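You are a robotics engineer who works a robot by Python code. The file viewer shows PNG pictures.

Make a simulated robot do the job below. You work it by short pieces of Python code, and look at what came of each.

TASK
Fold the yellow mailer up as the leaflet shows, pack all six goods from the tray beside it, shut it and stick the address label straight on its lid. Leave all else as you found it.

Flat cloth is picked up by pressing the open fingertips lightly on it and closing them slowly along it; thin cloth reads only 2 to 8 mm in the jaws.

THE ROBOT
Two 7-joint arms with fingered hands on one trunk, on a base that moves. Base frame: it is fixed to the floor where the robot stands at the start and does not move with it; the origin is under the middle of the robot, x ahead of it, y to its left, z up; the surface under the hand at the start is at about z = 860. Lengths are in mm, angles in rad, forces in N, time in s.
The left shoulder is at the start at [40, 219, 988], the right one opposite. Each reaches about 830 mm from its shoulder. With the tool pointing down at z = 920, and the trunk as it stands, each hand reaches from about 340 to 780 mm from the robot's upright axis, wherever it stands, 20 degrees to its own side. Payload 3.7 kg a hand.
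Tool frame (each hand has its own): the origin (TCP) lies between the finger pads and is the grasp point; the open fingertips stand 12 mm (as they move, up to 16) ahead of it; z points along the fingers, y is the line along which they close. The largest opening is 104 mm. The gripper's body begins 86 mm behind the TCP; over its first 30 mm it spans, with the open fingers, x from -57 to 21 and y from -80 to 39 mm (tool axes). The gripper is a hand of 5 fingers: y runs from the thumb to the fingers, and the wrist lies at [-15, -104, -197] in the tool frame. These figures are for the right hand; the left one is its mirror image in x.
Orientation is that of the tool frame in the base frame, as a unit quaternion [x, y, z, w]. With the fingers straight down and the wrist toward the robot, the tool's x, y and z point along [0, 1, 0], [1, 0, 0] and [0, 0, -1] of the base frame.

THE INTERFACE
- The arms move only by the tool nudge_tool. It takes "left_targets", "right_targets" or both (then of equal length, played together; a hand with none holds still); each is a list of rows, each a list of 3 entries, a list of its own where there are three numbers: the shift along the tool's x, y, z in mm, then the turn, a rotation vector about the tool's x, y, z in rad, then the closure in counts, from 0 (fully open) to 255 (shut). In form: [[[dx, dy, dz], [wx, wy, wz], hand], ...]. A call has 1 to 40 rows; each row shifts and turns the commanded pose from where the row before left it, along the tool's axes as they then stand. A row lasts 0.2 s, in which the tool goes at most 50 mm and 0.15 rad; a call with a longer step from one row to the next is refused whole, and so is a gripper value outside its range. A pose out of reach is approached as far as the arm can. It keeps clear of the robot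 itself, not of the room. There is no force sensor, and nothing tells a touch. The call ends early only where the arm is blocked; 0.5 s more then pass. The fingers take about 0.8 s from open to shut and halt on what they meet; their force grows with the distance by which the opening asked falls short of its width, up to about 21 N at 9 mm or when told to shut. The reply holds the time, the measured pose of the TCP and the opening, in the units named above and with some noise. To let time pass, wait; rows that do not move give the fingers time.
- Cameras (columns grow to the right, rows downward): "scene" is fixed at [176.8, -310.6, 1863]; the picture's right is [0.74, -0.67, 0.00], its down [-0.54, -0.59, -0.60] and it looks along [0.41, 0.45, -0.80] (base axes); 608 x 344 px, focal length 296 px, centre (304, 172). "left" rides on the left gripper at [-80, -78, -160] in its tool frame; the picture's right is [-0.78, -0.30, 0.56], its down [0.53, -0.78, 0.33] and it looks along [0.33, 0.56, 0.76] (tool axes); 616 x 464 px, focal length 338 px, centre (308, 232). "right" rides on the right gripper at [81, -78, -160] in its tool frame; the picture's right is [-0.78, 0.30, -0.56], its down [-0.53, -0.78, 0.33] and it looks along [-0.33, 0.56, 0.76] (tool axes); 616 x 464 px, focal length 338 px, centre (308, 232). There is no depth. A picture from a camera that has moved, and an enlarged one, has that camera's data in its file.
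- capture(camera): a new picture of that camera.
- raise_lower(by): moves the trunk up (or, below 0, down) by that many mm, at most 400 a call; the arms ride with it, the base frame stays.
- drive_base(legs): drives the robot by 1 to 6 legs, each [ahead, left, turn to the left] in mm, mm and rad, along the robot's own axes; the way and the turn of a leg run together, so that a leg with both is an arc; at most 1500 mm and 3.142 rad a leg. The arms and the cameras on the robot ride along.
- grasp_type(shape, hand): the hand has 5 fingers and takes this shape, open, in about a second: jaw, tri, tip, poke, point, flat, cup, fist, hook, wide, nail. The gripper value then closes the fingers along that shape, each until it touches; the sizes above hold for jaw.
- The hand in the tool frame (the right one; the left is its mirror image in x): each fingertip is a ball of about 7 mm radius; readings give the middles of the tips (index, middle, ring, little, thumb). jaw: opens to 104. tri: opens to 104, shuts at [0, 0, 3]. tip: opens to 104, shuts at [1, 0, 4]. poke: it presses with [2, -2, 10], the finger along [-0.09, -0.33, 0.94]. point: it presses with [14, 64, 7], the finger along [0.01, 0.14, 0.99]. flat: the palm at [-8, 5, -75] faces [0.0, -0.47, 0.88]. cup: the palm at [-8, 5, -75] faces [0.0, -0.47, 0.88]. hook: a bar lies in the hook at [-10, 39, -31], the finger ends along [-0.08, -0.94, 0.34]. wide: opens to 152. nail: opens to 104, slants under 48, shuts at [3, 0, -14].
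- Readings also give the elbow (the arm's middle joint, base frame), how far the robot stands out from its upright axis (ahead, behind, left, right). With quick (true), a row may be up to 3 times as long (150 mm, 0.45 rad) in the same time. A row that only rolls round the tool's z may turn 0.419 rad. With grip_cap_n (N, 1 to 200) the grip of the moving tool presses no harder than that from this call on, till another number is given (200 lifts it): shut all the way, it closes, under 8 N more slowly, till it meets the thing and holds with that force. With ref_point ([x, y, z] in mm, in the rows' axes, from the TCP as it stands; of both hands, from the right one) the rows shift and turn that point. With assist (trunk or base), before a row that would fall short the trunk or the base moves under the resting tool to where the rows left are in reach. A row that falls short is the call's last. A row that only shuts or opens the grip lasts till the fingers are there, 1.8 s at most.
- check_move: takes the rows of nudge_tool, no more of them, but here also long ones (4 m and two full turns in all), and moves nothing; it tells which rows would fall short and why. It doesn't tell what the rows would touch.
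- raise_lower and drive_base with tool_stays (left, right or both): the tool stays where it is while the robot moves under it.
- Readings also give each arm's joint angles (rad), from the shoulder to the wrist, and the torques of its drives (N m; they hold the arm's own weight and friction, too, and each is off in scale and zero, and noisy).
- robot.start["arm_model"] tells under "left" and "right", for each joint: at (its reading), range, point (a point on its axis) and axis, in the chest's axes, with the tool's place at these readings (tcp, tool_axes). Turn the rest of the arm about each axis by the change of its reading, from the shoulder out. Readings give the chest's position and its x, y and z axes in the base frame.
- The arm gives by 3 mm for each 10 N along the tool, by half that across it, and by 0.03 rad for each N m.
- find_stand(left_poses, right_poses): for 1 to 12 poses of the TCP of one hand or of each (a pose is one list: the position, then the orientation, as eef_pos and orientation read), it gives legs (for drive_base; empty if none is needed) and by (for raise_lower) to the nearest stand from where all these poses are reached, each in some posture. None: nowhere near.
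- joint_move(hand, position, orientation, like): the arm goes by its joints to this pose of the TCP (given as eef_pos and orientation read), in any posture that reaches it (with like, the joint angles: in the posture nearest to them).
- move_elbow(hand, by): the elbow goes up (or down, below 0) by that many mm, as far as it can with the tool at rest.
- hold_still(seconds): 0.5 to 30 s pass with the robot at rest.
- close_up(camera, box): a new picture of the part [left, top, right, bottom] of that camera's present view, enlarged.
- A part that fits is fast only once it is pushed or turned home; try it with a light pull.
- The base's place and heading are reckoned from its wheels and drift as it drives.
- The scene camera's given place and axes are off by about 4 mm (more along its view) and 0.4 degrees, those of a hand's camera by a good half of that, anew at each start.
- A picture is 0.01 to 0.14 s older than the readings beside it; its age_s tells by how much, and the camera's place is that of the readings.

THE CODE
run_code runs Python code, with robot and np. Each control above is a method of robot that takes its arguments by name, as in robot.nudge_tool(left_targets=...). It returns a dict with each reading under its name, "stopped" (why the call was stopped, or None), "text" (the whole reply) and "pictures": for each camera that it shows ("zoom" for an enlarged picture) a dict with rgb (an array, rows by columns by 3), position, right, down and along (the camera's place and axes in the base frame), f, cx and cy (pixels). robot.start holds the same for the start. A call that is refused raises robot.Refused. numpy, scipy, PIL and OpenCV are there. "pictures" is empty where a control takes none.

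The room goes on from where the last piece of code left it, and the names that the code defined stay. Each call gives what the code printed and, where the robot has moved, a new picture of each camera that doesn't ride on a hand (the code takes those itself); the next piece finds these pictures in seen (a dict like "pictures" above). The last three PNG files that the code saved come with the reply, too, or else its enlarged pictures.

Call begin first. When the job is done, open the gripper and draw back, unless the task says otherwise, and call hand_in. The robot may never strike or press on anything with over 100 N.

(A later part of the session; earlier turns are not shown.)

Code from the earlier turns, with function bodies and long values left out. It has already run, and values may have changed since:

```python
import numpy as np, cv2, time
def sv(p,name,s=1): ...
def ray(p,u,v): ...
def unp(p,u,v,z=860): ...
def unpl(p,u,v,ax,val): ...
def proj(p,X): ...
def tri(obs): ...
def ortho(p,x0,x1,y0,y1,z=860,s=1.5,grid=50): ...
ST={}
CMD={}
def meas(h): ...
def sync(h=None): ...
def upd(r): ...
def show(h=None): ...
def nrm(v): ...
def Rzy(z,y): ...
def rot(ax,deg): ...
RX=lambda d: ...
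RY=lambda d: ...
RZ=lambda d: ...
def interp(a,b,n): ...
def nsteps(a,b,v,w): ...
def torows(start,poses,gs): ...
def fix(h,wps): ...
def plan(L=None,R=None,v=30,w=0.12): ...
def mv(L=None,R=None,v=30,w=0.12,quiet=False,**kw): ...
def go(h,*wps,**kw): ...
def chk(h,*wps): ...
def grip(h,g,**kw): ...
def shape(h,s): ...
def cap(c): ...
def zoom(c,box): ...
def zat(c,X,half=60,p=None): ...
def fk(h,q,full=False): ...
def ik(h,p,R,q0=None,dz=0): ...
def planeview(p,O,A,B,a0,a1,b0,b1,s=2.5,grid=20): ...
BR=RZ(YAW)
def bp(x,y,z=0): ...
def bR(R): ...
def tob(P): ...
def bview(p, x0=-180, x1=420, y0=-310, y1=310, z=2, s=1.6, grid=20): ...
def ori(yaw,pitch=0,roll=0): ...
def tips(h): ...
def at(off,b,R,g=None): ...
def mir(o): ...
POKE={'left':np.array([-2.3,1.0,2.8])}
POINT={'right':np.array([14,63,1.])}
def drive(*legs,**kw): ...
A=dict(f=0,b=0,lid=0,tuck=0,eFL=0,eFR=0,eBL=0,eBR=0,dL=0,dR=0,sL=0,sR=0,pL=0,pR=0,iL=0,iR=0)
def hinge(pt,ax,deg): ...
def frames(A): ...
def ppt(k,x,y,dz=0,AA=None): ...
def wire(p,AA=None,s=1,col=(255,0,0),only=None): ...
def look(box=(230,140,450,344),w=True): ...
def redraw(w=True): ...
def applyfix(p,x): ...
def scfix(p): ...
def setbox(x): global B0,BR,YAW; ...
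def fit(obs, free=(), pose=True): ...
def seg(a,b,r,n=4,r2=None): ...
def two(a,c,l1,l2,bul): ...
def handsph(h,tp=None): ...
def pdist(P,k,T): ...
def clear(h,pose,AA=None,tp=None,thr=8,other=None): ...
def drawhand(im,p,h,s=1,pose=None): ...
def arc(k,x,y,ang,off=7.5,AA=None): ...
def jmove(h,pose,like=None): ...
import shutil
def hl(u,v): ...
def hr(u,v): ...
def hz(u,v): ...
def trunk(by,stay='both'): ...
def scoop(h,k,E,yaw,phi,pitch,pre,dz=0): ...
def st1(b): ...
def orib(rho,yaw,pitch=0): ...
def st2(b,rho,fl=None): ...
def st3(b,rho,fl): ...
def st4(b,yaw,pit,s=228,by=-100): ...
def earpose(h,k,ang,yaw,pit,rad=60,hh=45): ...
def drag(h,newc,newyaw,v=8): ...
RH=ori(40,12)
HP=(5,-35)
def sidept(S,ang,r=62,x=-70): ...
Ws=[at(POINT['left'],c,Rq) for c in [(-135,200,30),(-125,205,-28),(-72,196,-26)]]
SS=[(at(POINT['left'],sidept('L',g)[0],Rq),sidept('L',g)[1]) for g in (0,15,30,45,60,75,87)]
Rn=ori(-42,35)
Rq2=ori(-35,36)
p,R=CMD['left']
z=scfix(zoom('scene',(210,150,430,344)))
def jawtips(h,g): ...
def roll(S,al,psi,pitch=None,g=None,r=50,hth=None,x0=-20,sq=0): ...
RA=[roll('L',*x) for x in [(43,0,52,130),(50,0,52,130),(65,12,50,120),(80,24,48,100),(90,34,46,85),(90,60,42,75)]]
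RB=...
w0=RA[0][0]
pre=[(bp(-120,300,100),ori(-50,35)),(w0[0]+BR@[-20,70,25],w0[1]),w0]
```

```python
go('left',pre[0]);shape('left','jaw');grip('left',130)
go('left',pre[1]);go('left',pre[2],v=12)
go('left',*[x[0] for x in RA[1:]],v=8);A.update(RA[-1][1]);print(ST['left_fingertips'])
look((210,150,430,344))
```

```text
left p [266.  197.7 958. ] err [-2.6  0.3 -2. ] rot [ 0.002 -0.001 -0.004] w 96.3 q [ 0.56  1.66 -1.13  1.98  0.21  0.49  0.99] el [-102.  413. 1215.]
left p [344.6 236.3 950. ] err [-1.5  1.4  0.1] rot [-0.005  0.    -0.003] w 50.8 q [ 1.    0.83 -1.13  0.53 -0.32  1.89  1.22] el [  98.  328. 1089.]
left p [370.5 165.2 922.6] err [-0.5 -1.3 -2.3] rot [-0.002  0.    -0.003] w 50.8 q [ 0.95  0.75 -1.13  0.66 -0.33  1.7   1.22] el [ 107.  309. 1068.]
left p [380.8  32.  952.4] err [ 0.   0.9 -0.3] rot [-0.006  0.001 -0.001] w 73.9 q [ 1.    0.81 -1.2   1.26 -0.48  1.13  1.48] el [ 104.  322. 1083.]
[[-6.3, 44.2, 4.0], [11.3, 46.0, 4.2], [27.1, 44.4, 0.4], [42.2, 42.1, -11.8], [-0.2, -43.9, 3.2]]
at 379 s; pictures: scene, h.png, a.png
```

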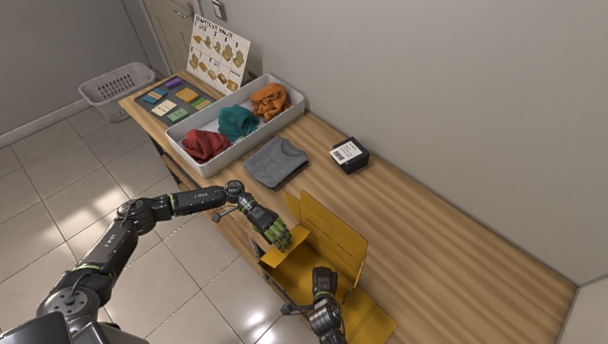

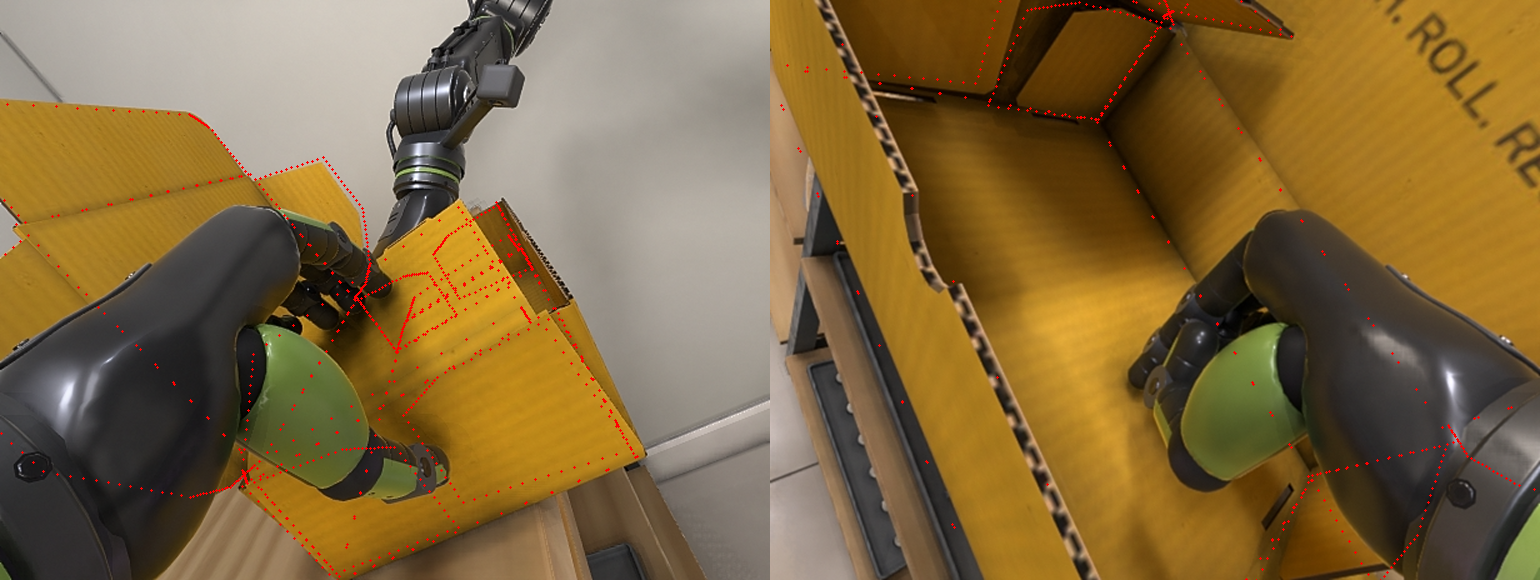

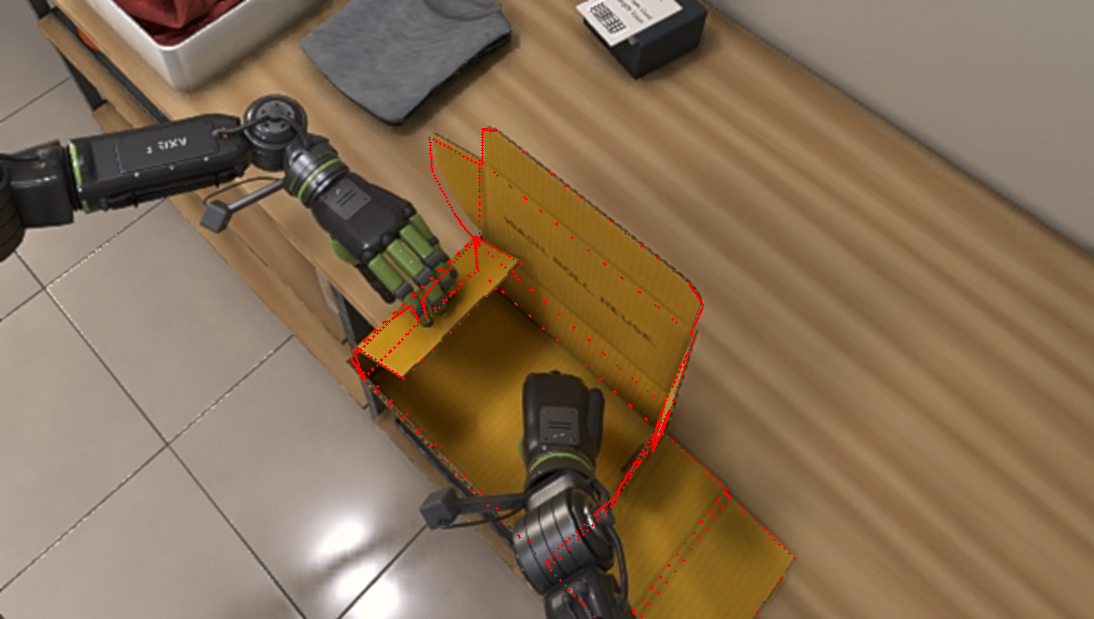

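```python
go('left',*[x[0] for x in RB[:4]],v=6,w=0.06);A.update(RB[3][1]);print(ST['left_fingertips'],tips('left').round())
look((210,150,430,344))
```

```text
left p [381.3  20.6 915.7] err [-0.2 -0.7  1.1] rot [-0.002 -0.005 -0.001] w 38.0 q [ 1.39  0.74 -1.62  1.45 -1.02  0.94  2.03] el [ 149.  308. 1160.]
[[-6.9, 24.7, 3.4], [11.3, 25.9, 4.1], [27.5, 25.8, 0.1], [42.0, 24.1, -12.8], [0.2, -24.8, 1.8]] [[-27.  91.  55.]
 [ -9.  89.  54.]
 [  7.  90.  58.]
 [ 22.  93.  71.]
 [-20. 140.  51.]]
at 383 s; pictures: scene, h.png, a.png
```

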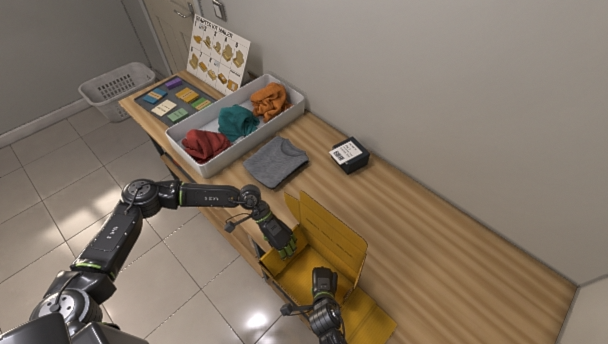

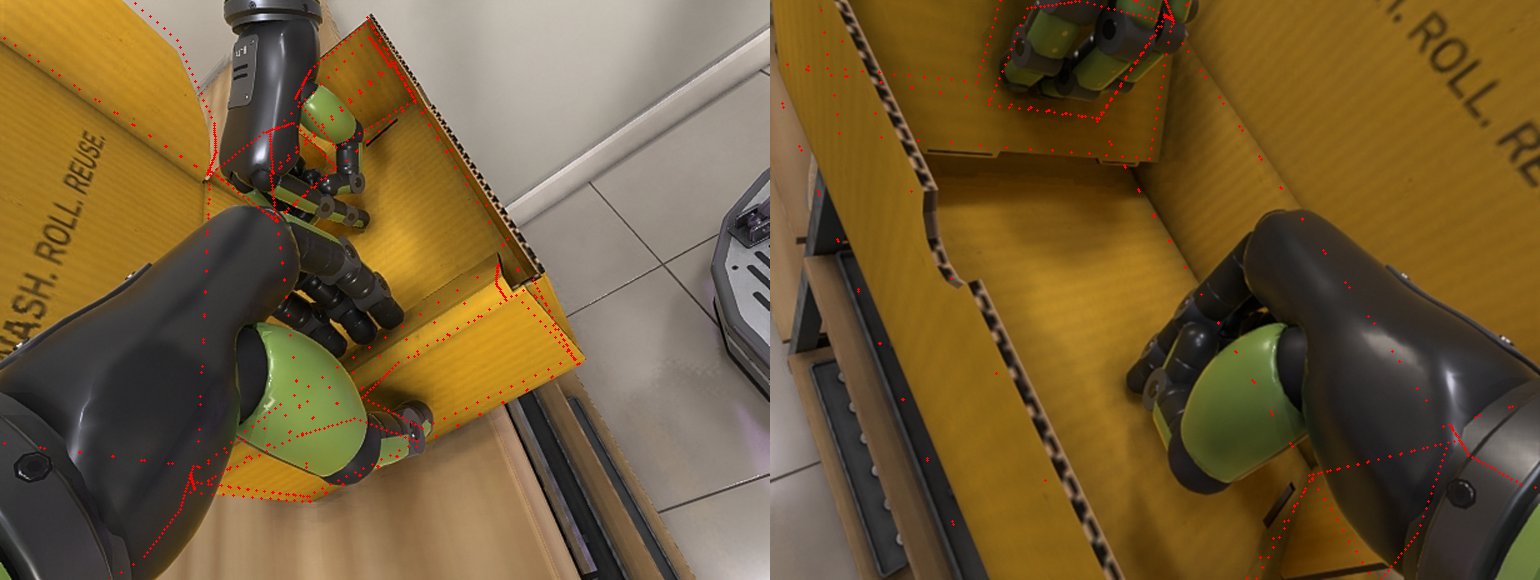

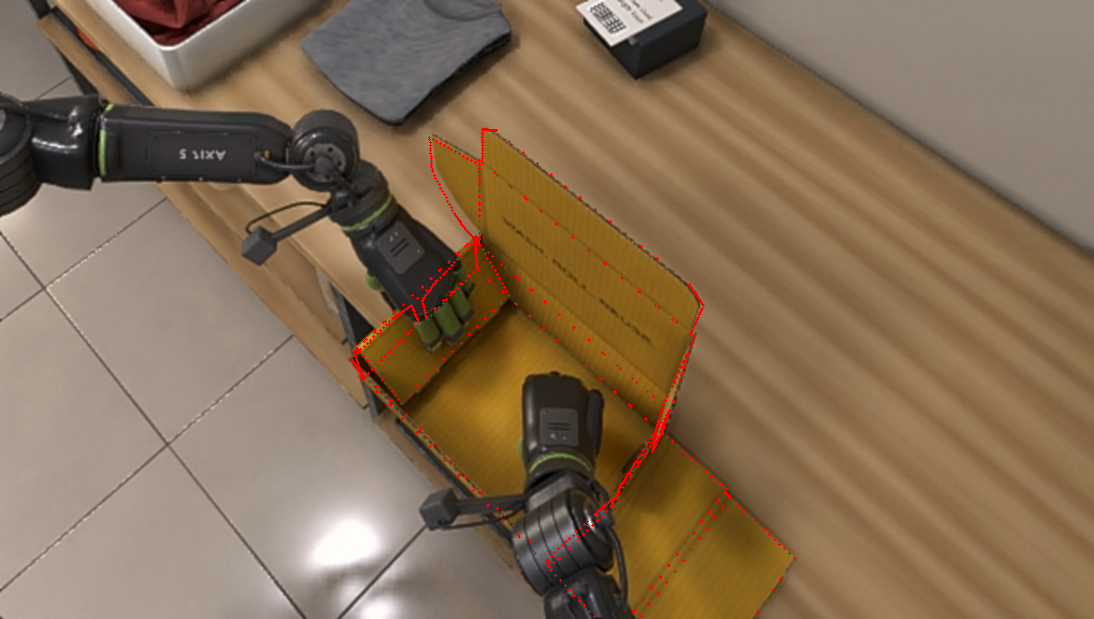

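```python
go('left',*[x[0] for x in RB[4:]],v=4,w=0.05);print(ST['left_fingertips'],ST['left_width'])
z1=zat('right',bp(0,127,10),half=150)
p,R=CMD['left'];go('left',(bp(-20,130,41),R,255),v=2);grip('left',255);print(ST['left_fingertips'],ST['left_width'],tips('left').round())
z2=zat('right',bp(0,127,10),half=150);A.update(sL=90,pL=90,iL=90)
sv(np.hstack([z1['rgb'],z2['rgb']]),'b.png',1.3)
look((210,150,430,344))
```

```text
left p [380.8  32.8 905.8] err [0.2 0.2 2. ] rot [-0.001  0.002 -0.002] w 23.0 q [ 1.44  0.71 -1.68  1.44 -1.1   0.97  2.1 ] el [ 154.  301. 1168.]
[[-6.0, 14.4, 3.2], [10.9, 14.9, 2.7], [26.6, 20.9, -0.4], [42.5, 16.0, -13.0], [0.0, -12.3, -0.2]] 23.0
left p [379.7  35.1 905.8] err [-0.8  0.1  4.8] rot [-0.002 -0.004  0.   ] w 18.3 q [ 1.43  0.72 -1.68  1.44 -1.1   0.97  2.1 ] el [ 152.  302. 1165.]
[[-5.6, 13.0, 2.6], [11.0, 14.7, 3.5], [26.6, 14.1, -0.9], [42.6, 14.0, -12.9], [0.6, -10.2, -0.1]] 18.0 [[-26. 117.  43.]
 [-10. 116.  42.]
 [  6. 116.  47.]
 [ 22. 116.  59.]
 [-20. 140.  46.]]
at 386 s; pictures: scene, b.png, h.png, a.png
```

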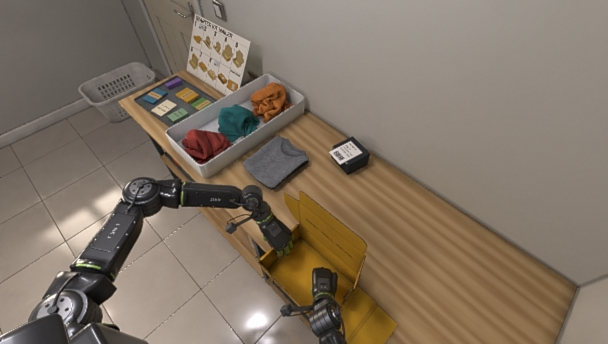

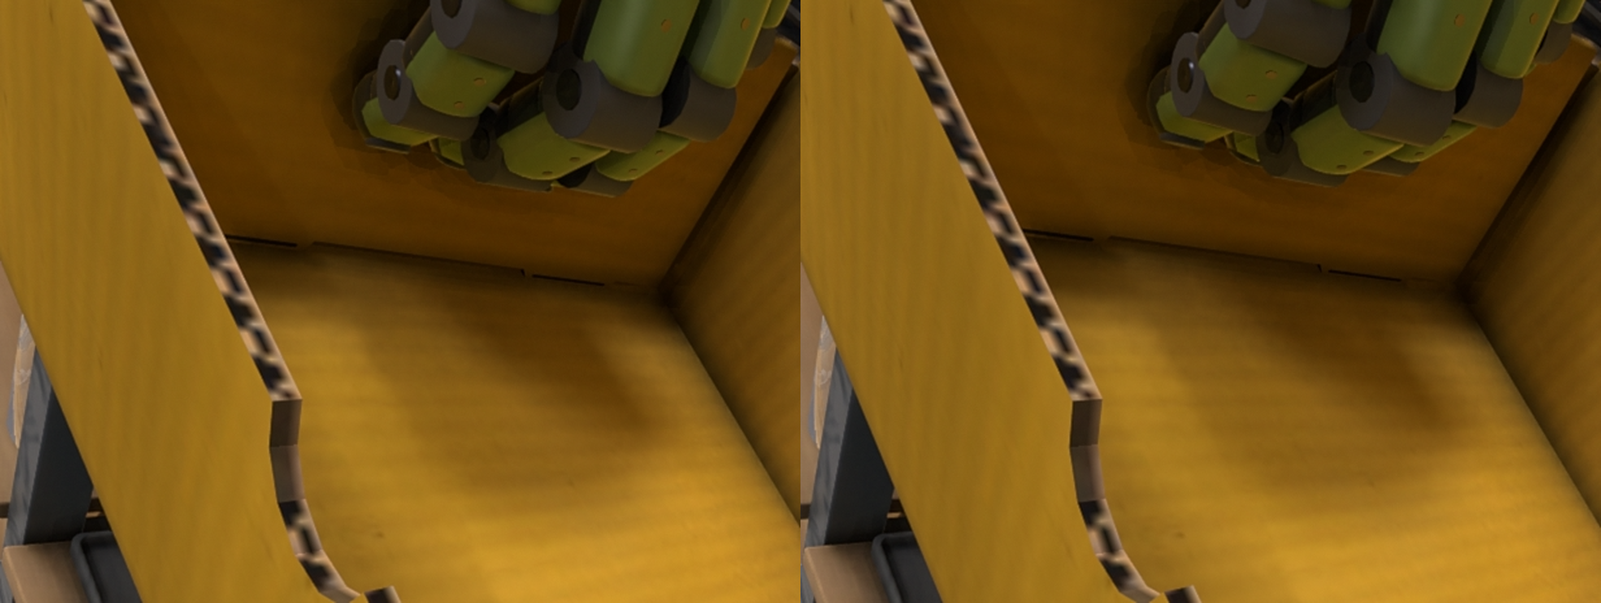

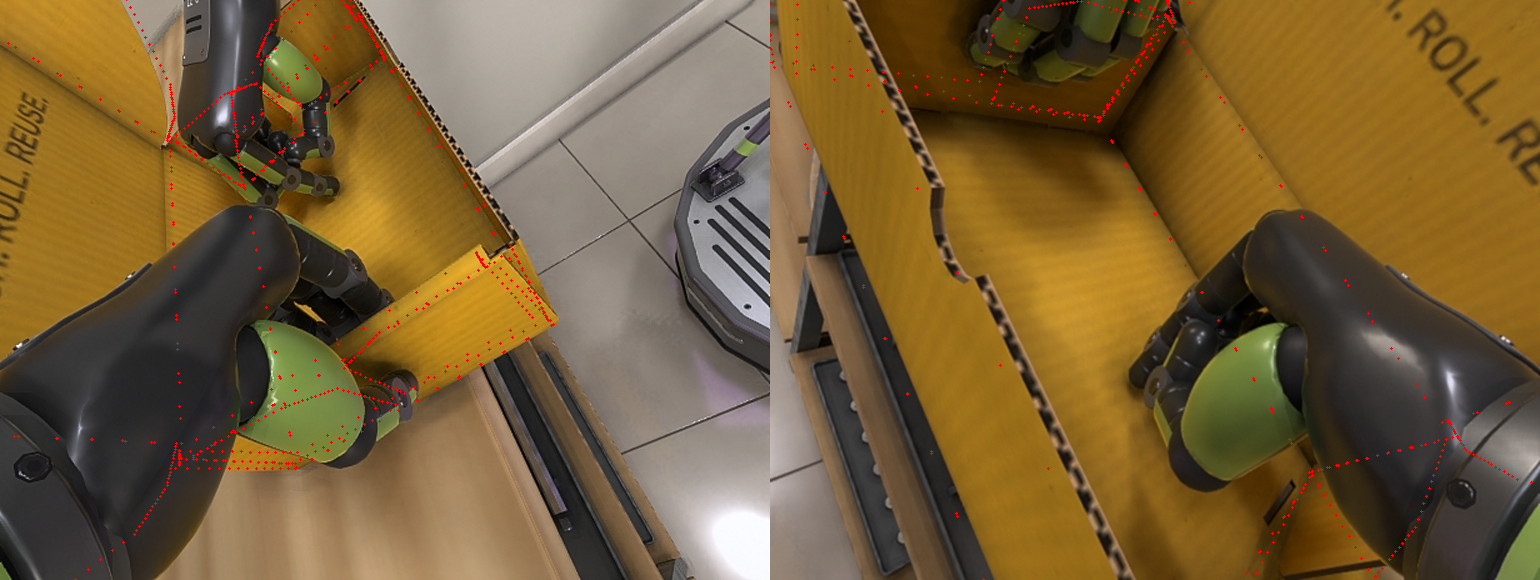

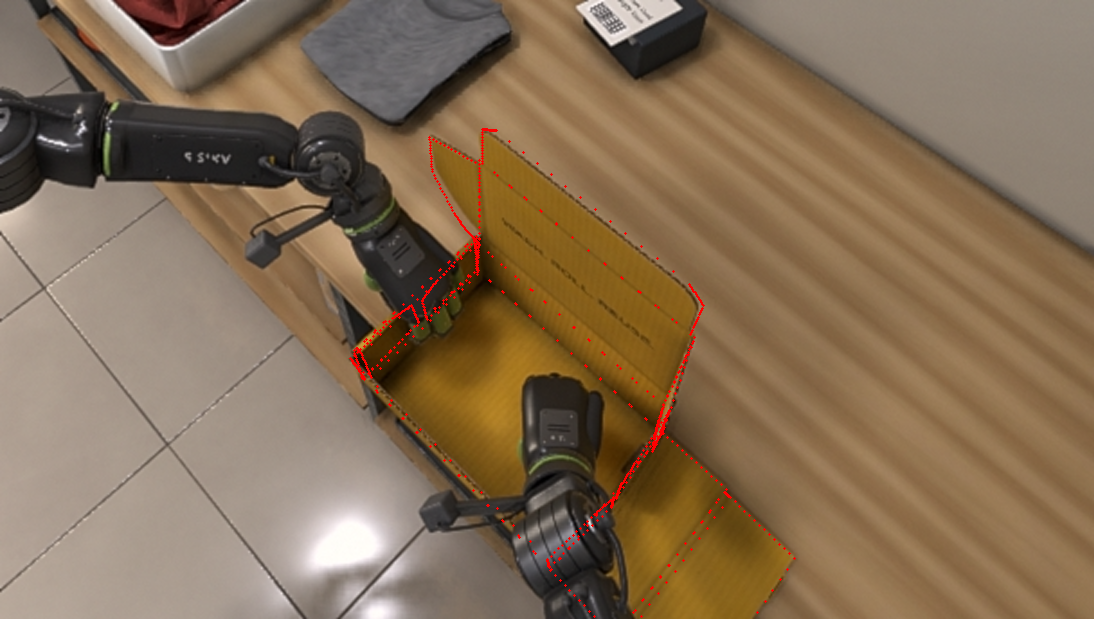

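```python
for u,v in [(1325,273),(1405,283),(1095,241)]: print(tob(unp(z2,u/1.3-616,v/1.3,863)).round(1))
p,R=CMD['left'];go('left',(bp(-20,131,48),R,255),v=2);grip('left',255);print(ST['left_fingertips'],ST['left_width'],tips('left').round())
z2=zat('right',bp(0,127,10),half=110);sv(z2,'b.png',2)
sv(zat('left',bp(-80,130,60),half=110),'c.png',1.5)
```

```text
[ 35.1 115.8   3. ]
[ 64.9 116.    3. ]
[-28.  116.6   3. ]
left p [379.8  35.2 905.4] err [-0.6 -0.7 -2.6] rot [ 0.001  0.002 -0.002] w 15.0 q [ 1.44  0.72 -1.68  1.45 -1.1   0.98  2.1 ] el [ 152.  302. 1166.]
[[-5.6, 13.0, 2.6], [11.6, 13.7, 2.5], [28.3, 14.1, -1.4], [42.4, 11.9, -12.3], [0.3, -10.4, 0.4]] 14.9 [[-26. 117.  43.]
 [ -9. 117.  43.]
 [  7. 116.  47.]
 [ 22. 118.  58.]
 [-20. 141.  45.]]
at 388 s; pictures: scene, b.png, c.png
```

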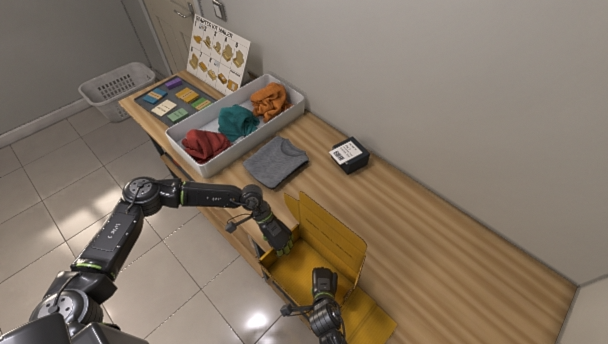

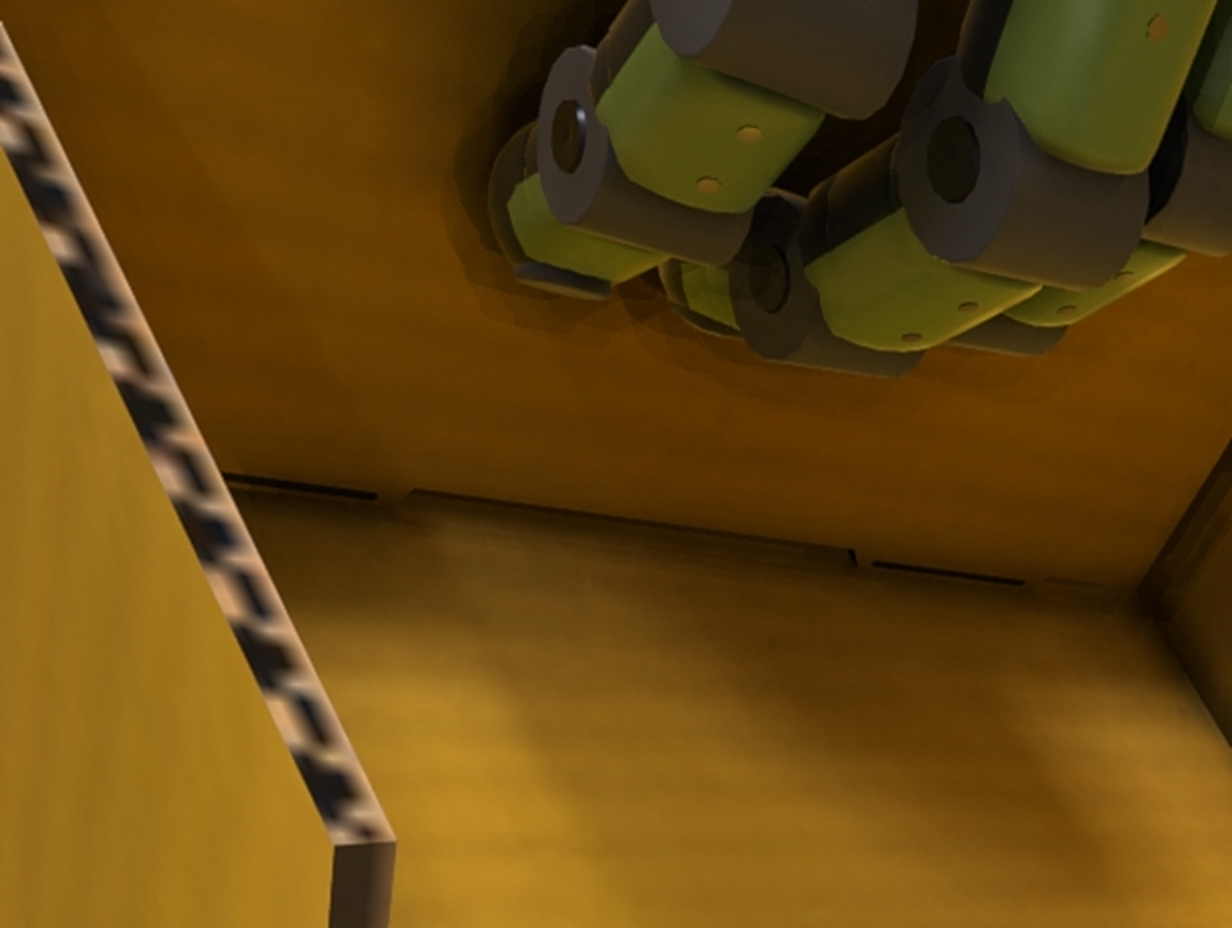

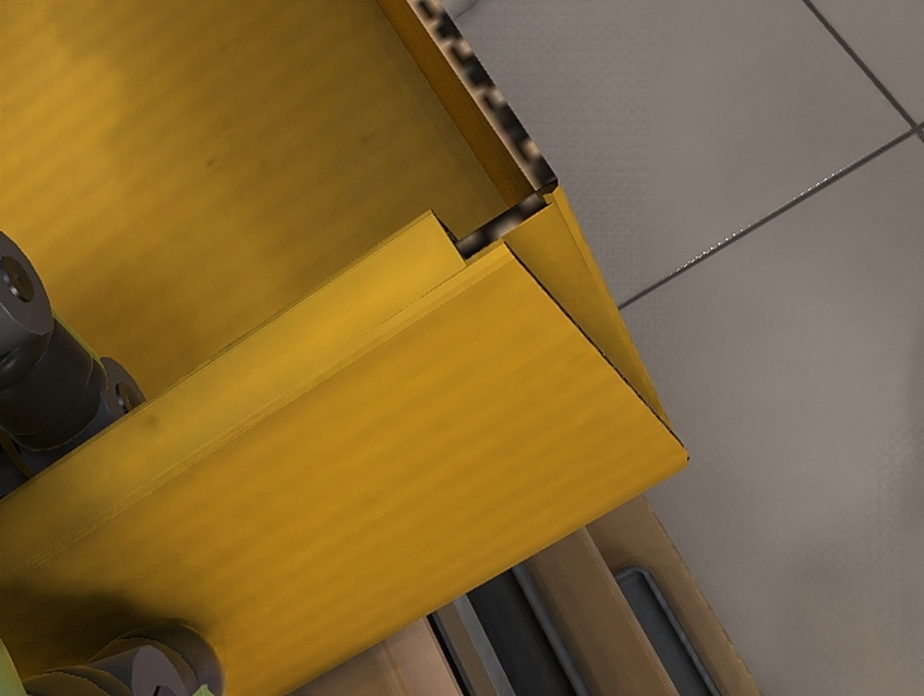

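```python
R=ori(-90,0)
go('left',(bp(-20,124,45),R,190),v=3)
go('left',(bp(-15,120,30),R,175),(bp(-12,119,17),R,165),v=4);print(ST['left_fingertips'],tips('left').round())
z1=zat('right',bp(0,127,10),half=130)
go('left',(bp(-12,123,18),R,195),(bp(-12,128,19),R,225),(bp(-12,130,20),R,255),v=2);grip('left',255,grip_cap_n=200);print(ST['left_fingertips'],ST['left_width'],tips('left').round())
z2=zat('right',bp(0,127,10),half=130);sv(np.hstack([z1['rgb'],z2['rgb']]),'b.png',1.4)
```

```text
left p [380.   30.3 904.5] err [-0.9  1.3 -0.5] rot [ 0.002  0.002 -0.002] w 25.5 q [ 1.43  0.71 -1.67  1.44 -1.09  0.97  2.1 ] el [ 154.  301. 1164.]
left p [387.1  24.4 876.3] err [-2.1 -0.2 -0.7] rot [ 0.002  0.004 -0.002] w 37.5 q [ 1.37  0.66 -1.67  1.37 -1.1   0.94  2.05] el [ 158.  293. 1149.]
[[-6.2, 27.3, 3.7], [10.6, 27.5, 4.1], [27.5, 26.7, -0.1], [42.9, 26.8, -11.1], [0.4, -26.1, 3.0]] [[-20.  92.  13.]
 [ -4.  91.  12.]
 [ 13.  92.  16.]
 [ 29.  92.  27.]
 [-14. 145.  13.]]
left p [386.5  37.  877.4] err [-2.   1.5 -2.6] rot [-0.     0.004 -0.006] w 10.3 q [ 1.37  0.69 -1.67  1.37 -1.09  0.96  2.02] el [ 158.  295. 1151.]
[[-5.2, 12.2, 3.5], [10.9, 12.4, 2.4], [27.2, 13.0, 0.6], [43.1, 11.9, -12.0], [0.2, -6.5, 0.4]] 10.0 [[-19. 119.  14.]
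 [ -3. 119.  15.]
 [ 13. 118.  17.]
 [ 29. 119.  29.]
 [-14. 138.  17.]]
at 395 s; pictures: scene, b.png
```

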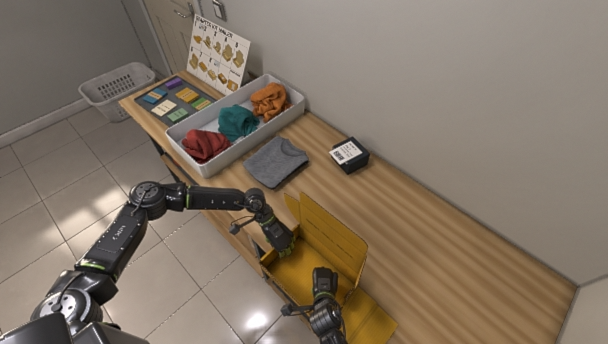

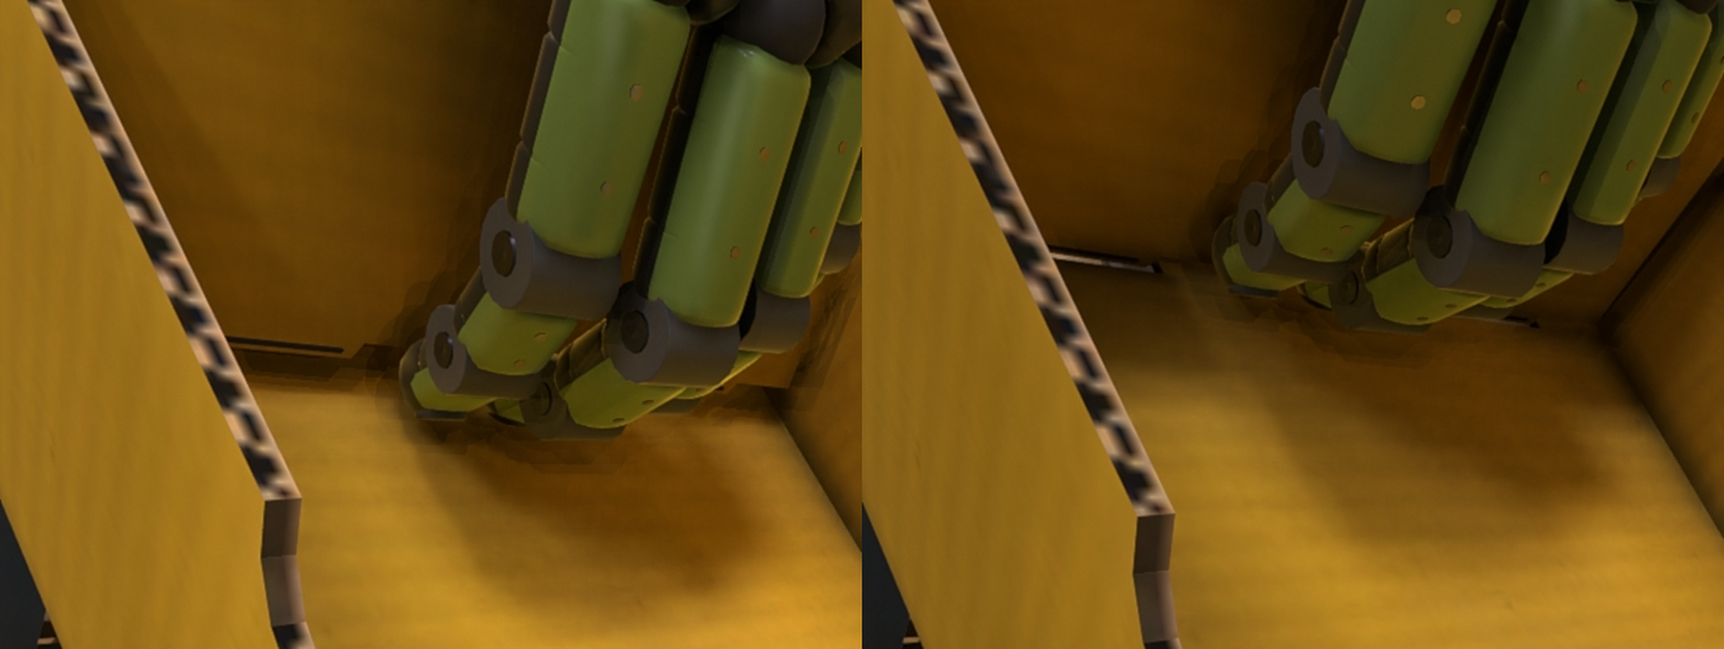

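```python
go('left',(bp(-12,130,18),R,225),v=2);go('left',(bp(-12,130,18),R,190));go('left',(bp(-12,130,20),R,160))
z1=zat('right',bp(0,127,10),half=130)
go('left',(bp(-12,128,110),R,150),v=15)
z2=zat('right',bp(0,127,10),half=130);sv(np.hstack([z1['rgb'],z2['rgb']]),'b.png',1.4)
look((210,150,430,344))
```

```text
left p [386.5  37.5 877.8] err [-2.   2.  -0.2] rot [ 0.002  0.002 -0.004] w 12.8 q [ 1.37  0.69 -1.67  1.37 -1.09  0.96  2.02] el [ 157.  295. 1150.]
left p [386.8  36.  877. ] err [-1.7  0.5 -1. ] rot [ 0.002  0.002 -0.002] w 25.9 q [ 1.37  0.69 -1.67  1.37 -1.09  0.96  2.02] el [ 157.  298. 1151.]
left p [387.6  37.5 879.5] err [-0.9  2.  -0.5] rot [ 0.002  0.002 -0.002] w 37.8 q [ 1.38  0.69 -1.67  1.37 -1.09  0.96  2.03] el [ 156.  296. 1150.]
left p [387.6  35.8 969.4] err [-1.   2.3 -0.6] rot [ 0.002  0.002 -0.002] w 41.5 q [ 1.54  0.73 -1.63  1.45 -1.06  1.08  2.15] el [ 152.  307. 1193.]
at 399 s; pictures: scene, b.png, h.png, a.png
```

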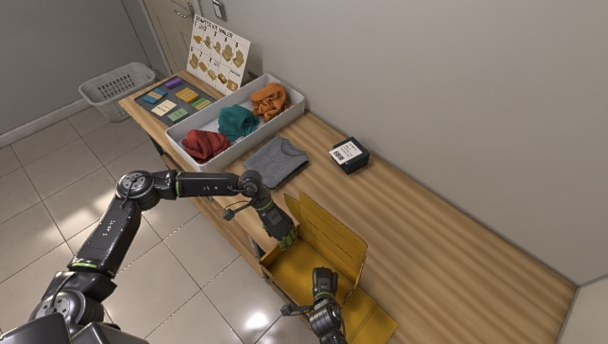

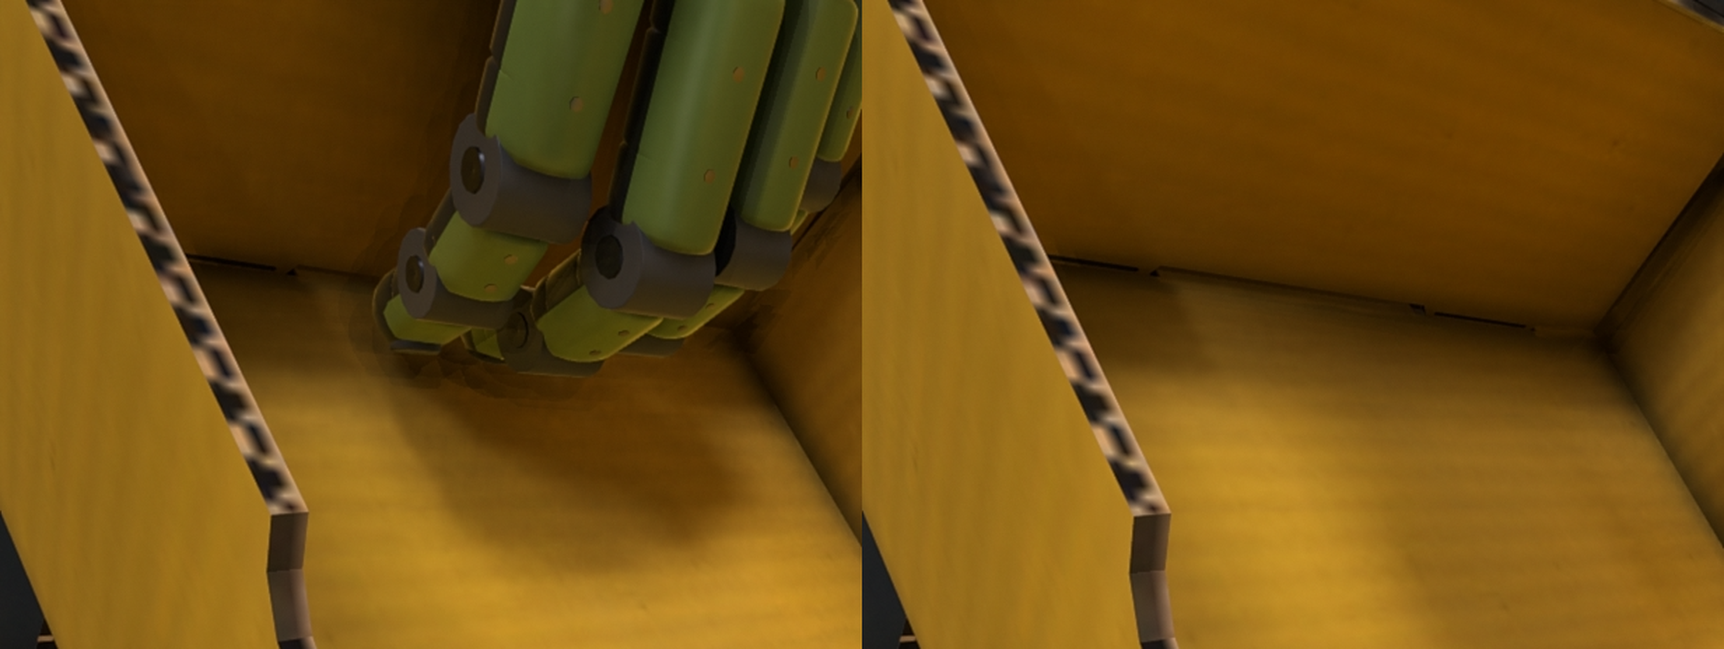

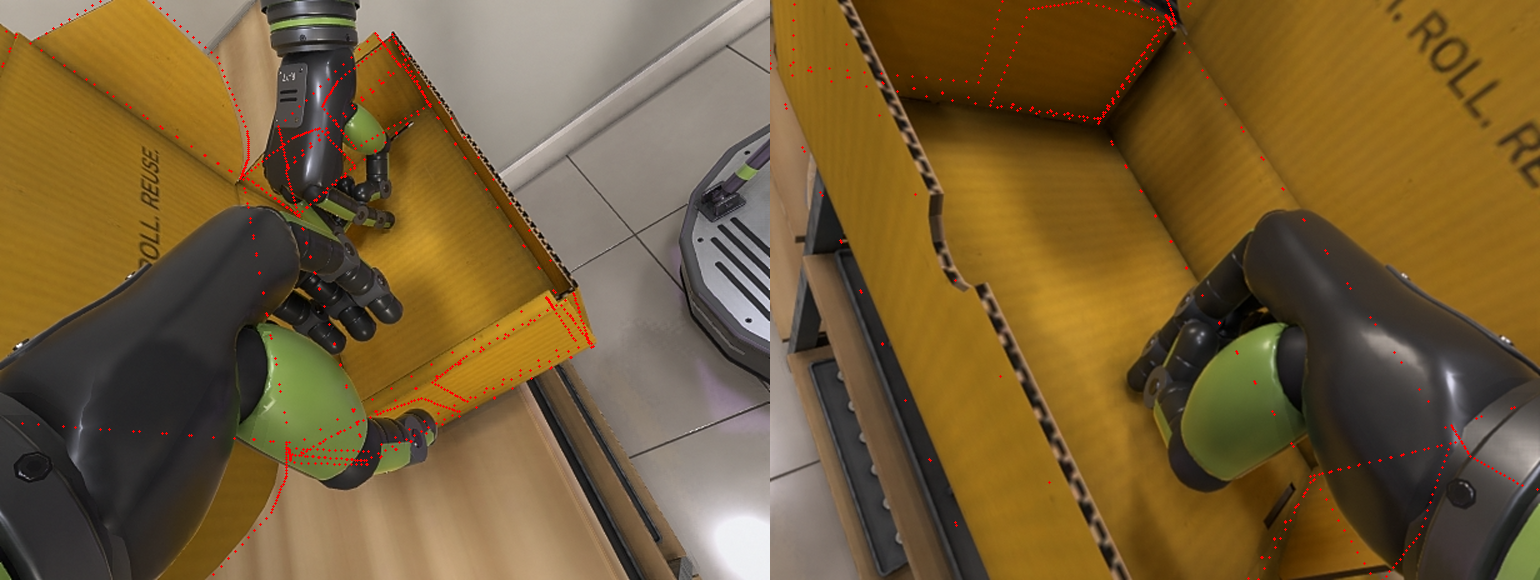

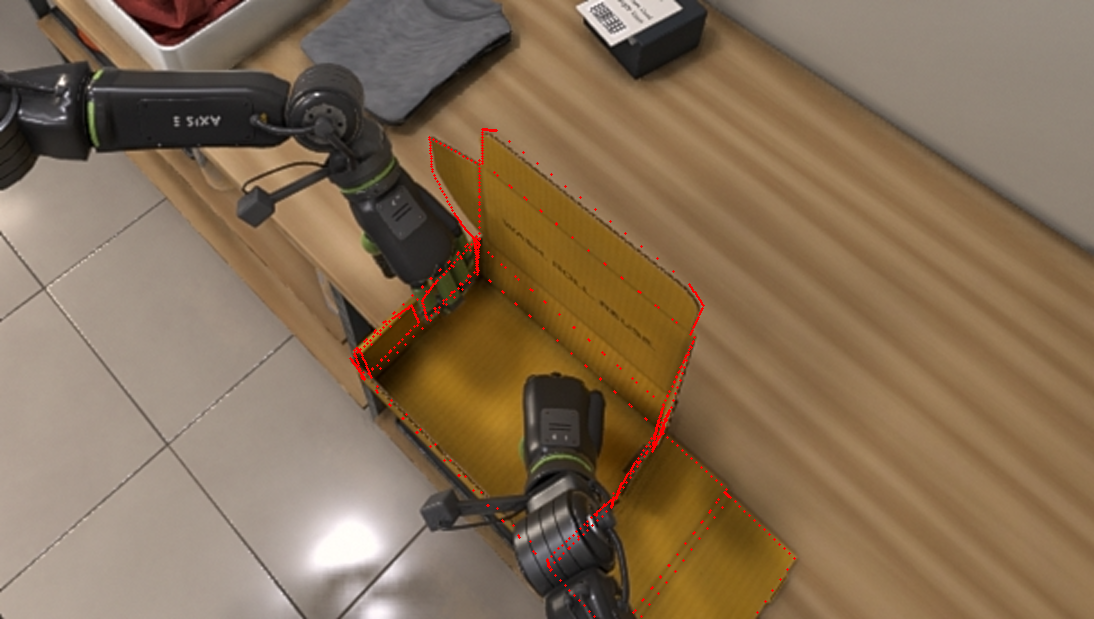

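```python
A.update(f=84,b=90,lid=1,dR=70,eFL=90,eBL=90)
go('right',at(POKE['right'],HP+(110,),RH),(bp(-90,-200,200),ori(30,25)),v=20)
shape('right','point');POINT['right']=np.array(ST['right_fingertips'][0])
go('left',(bp(-20,110,170),ori(-60,5)));shape('left','poke');POKE['left']=np.array(ST['left_fingertips'][0])
LH=ori(-40,12);HPL=(5,30)
go('left',at(POKE['left'],HPL+(130,),LH),at(POKE['left'],HPL+(18,),LH));go('left',at(POKE['left'],HPL+(1,),LH),v=5)
def unf(d,yaw,pit=45,s=243,w=55):
    load=np.clip((70-d)/40,0,1);a=dict(A,dR=d,lid=-30*load*np.cos(np.radians(d)));return at(POINT['right'],ppt('dR',s,-(123.5+w),8.5,a),ori(yaw,pit)),a
U=[unf(*x) for x in [(82,-10),(70,-10),(50,-10),(30,-5),(10,0),(-10,5),(-25,10),(-35,15)]]
for w_,a in U: print(a['dR'],tob(w_[0]).round(),clear('right',w_,a))
w0=U[0][0];print(chk('right',(w0[0]+BR@[-70,0,10],w0[1]),*[x[0] for x in U])[:200])
look((210,150,430,344))
```

```text
right p [ 335.  -300.5 1061. ] err [ 0.7 -1.3  1. ] rot [ 0.001 -0.002 -0.001] w 0.0 q [ 1.33  1.43 -1.33  2.39  0.91 -0.65  0.74] el [  22. -650. 1188.]
left p [ 383.5   14.  1029.4] err [ 1.6 -1.  -0.6] rot [ 0.001 -0.    -0.002] w 41.6 q [ 1.74  0.86 -1.75  1.79 -1.37  0.77  2.98] el [ 122.  333. 1237.]
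left p [399.8 -56.4 879.7] err [-3.  -0.3 -0.9] rot [-0.     0.001 -0.003] w 0.0 q [ 0.37  0.08 -0.33  1.8  -2.69  1.29  2.88] el [ 46. 123. 916.]
left p [401.1 -55.9 871.1] err [-1.7  0.2  7.5] rot [-0.006 -0.006 -0.001] w 0.0 q [ 0.36  0.09 -0.32  1.78 -2.68  1.25  2.86] el [ 43. 123. 914.]
82 [ -15. -128.  117.] dR:f0-0
70 [ -14. -140.  117.] dR:f0-0
50 [   7. -158.  124.] dR:f0-0
30 [  44. -177.  124.] dR:f0-0
10 [  65. -190.  116.] dR:f0-0
-10 [  83. -196.  106.] dR:f0-0
-25 [  95. -198.  101.] dR:f00
-35 [ 102. -198.  100.] dR:f00
right hand would fall short: row 1 (row 1: joint 4 at its end (1 is at the shoulder); short by 72.0 mm and 0.559 rad; another posture of the arm reaches the last pose; with assist the robot looks for
at 414 s; pictures: scene, h.png, a.png
```

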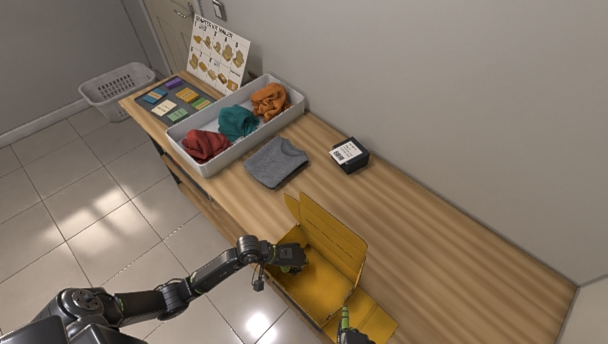

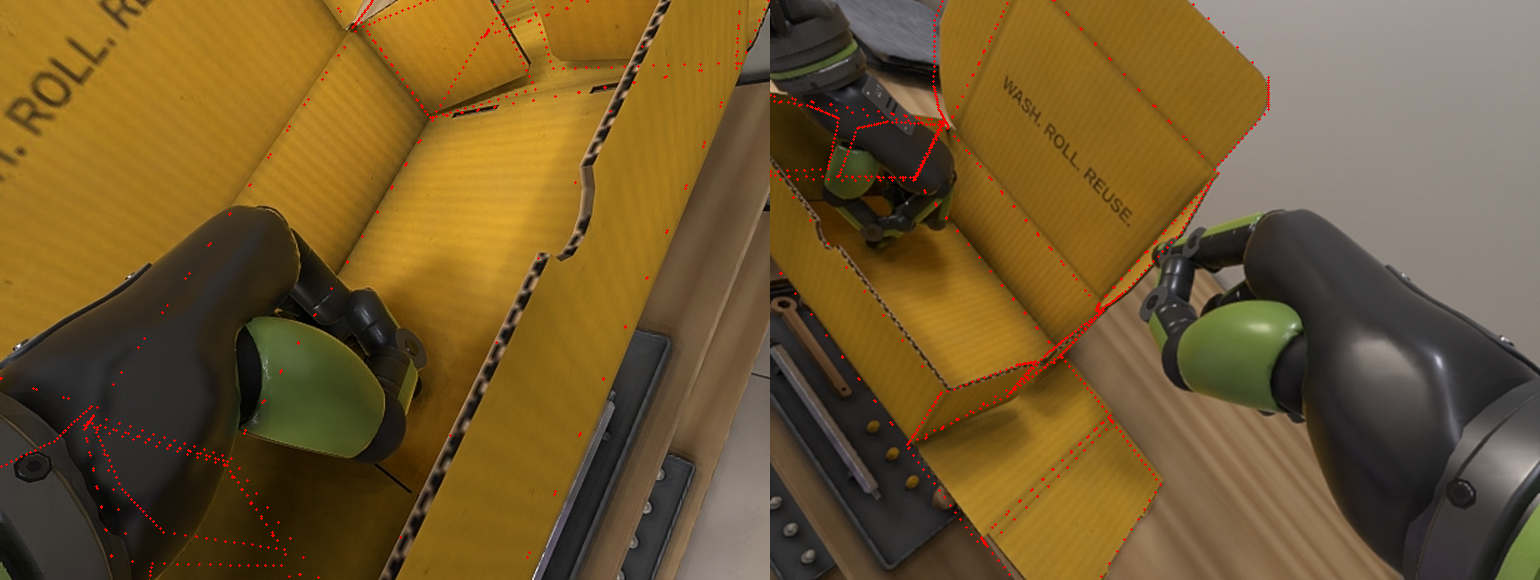

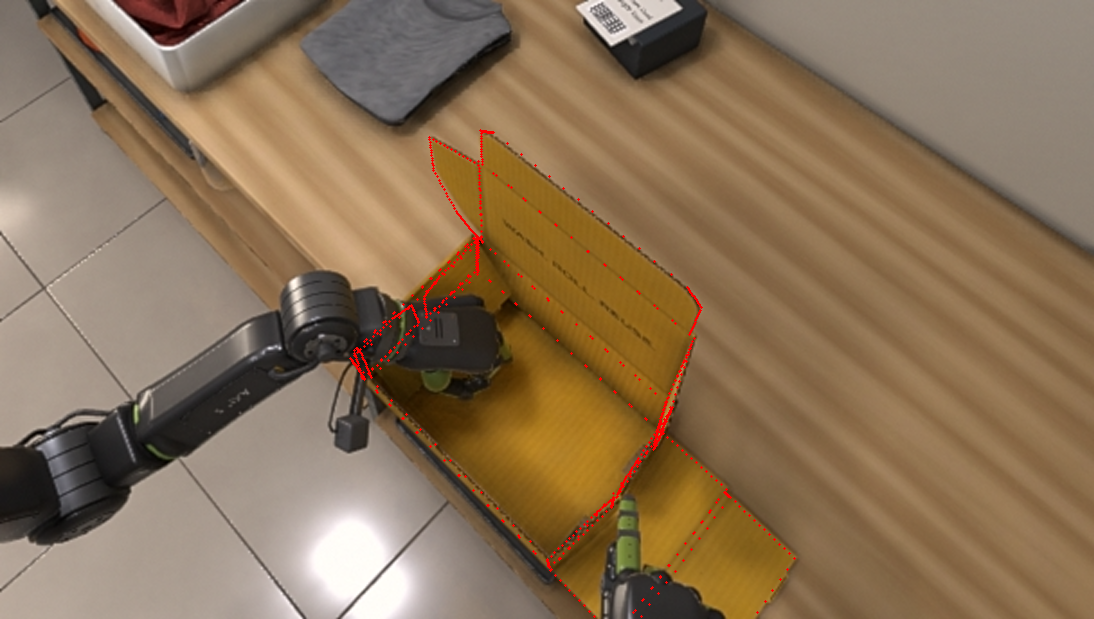

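```python
z=scfix(zoom('scene',(275,215,335,275)));sv(z,'a.png',2)
sv(zat('right',bp(0,110,40),half=110),'b.png',2)
```

```text
at 414 s; pictures: a.png, b.png
```

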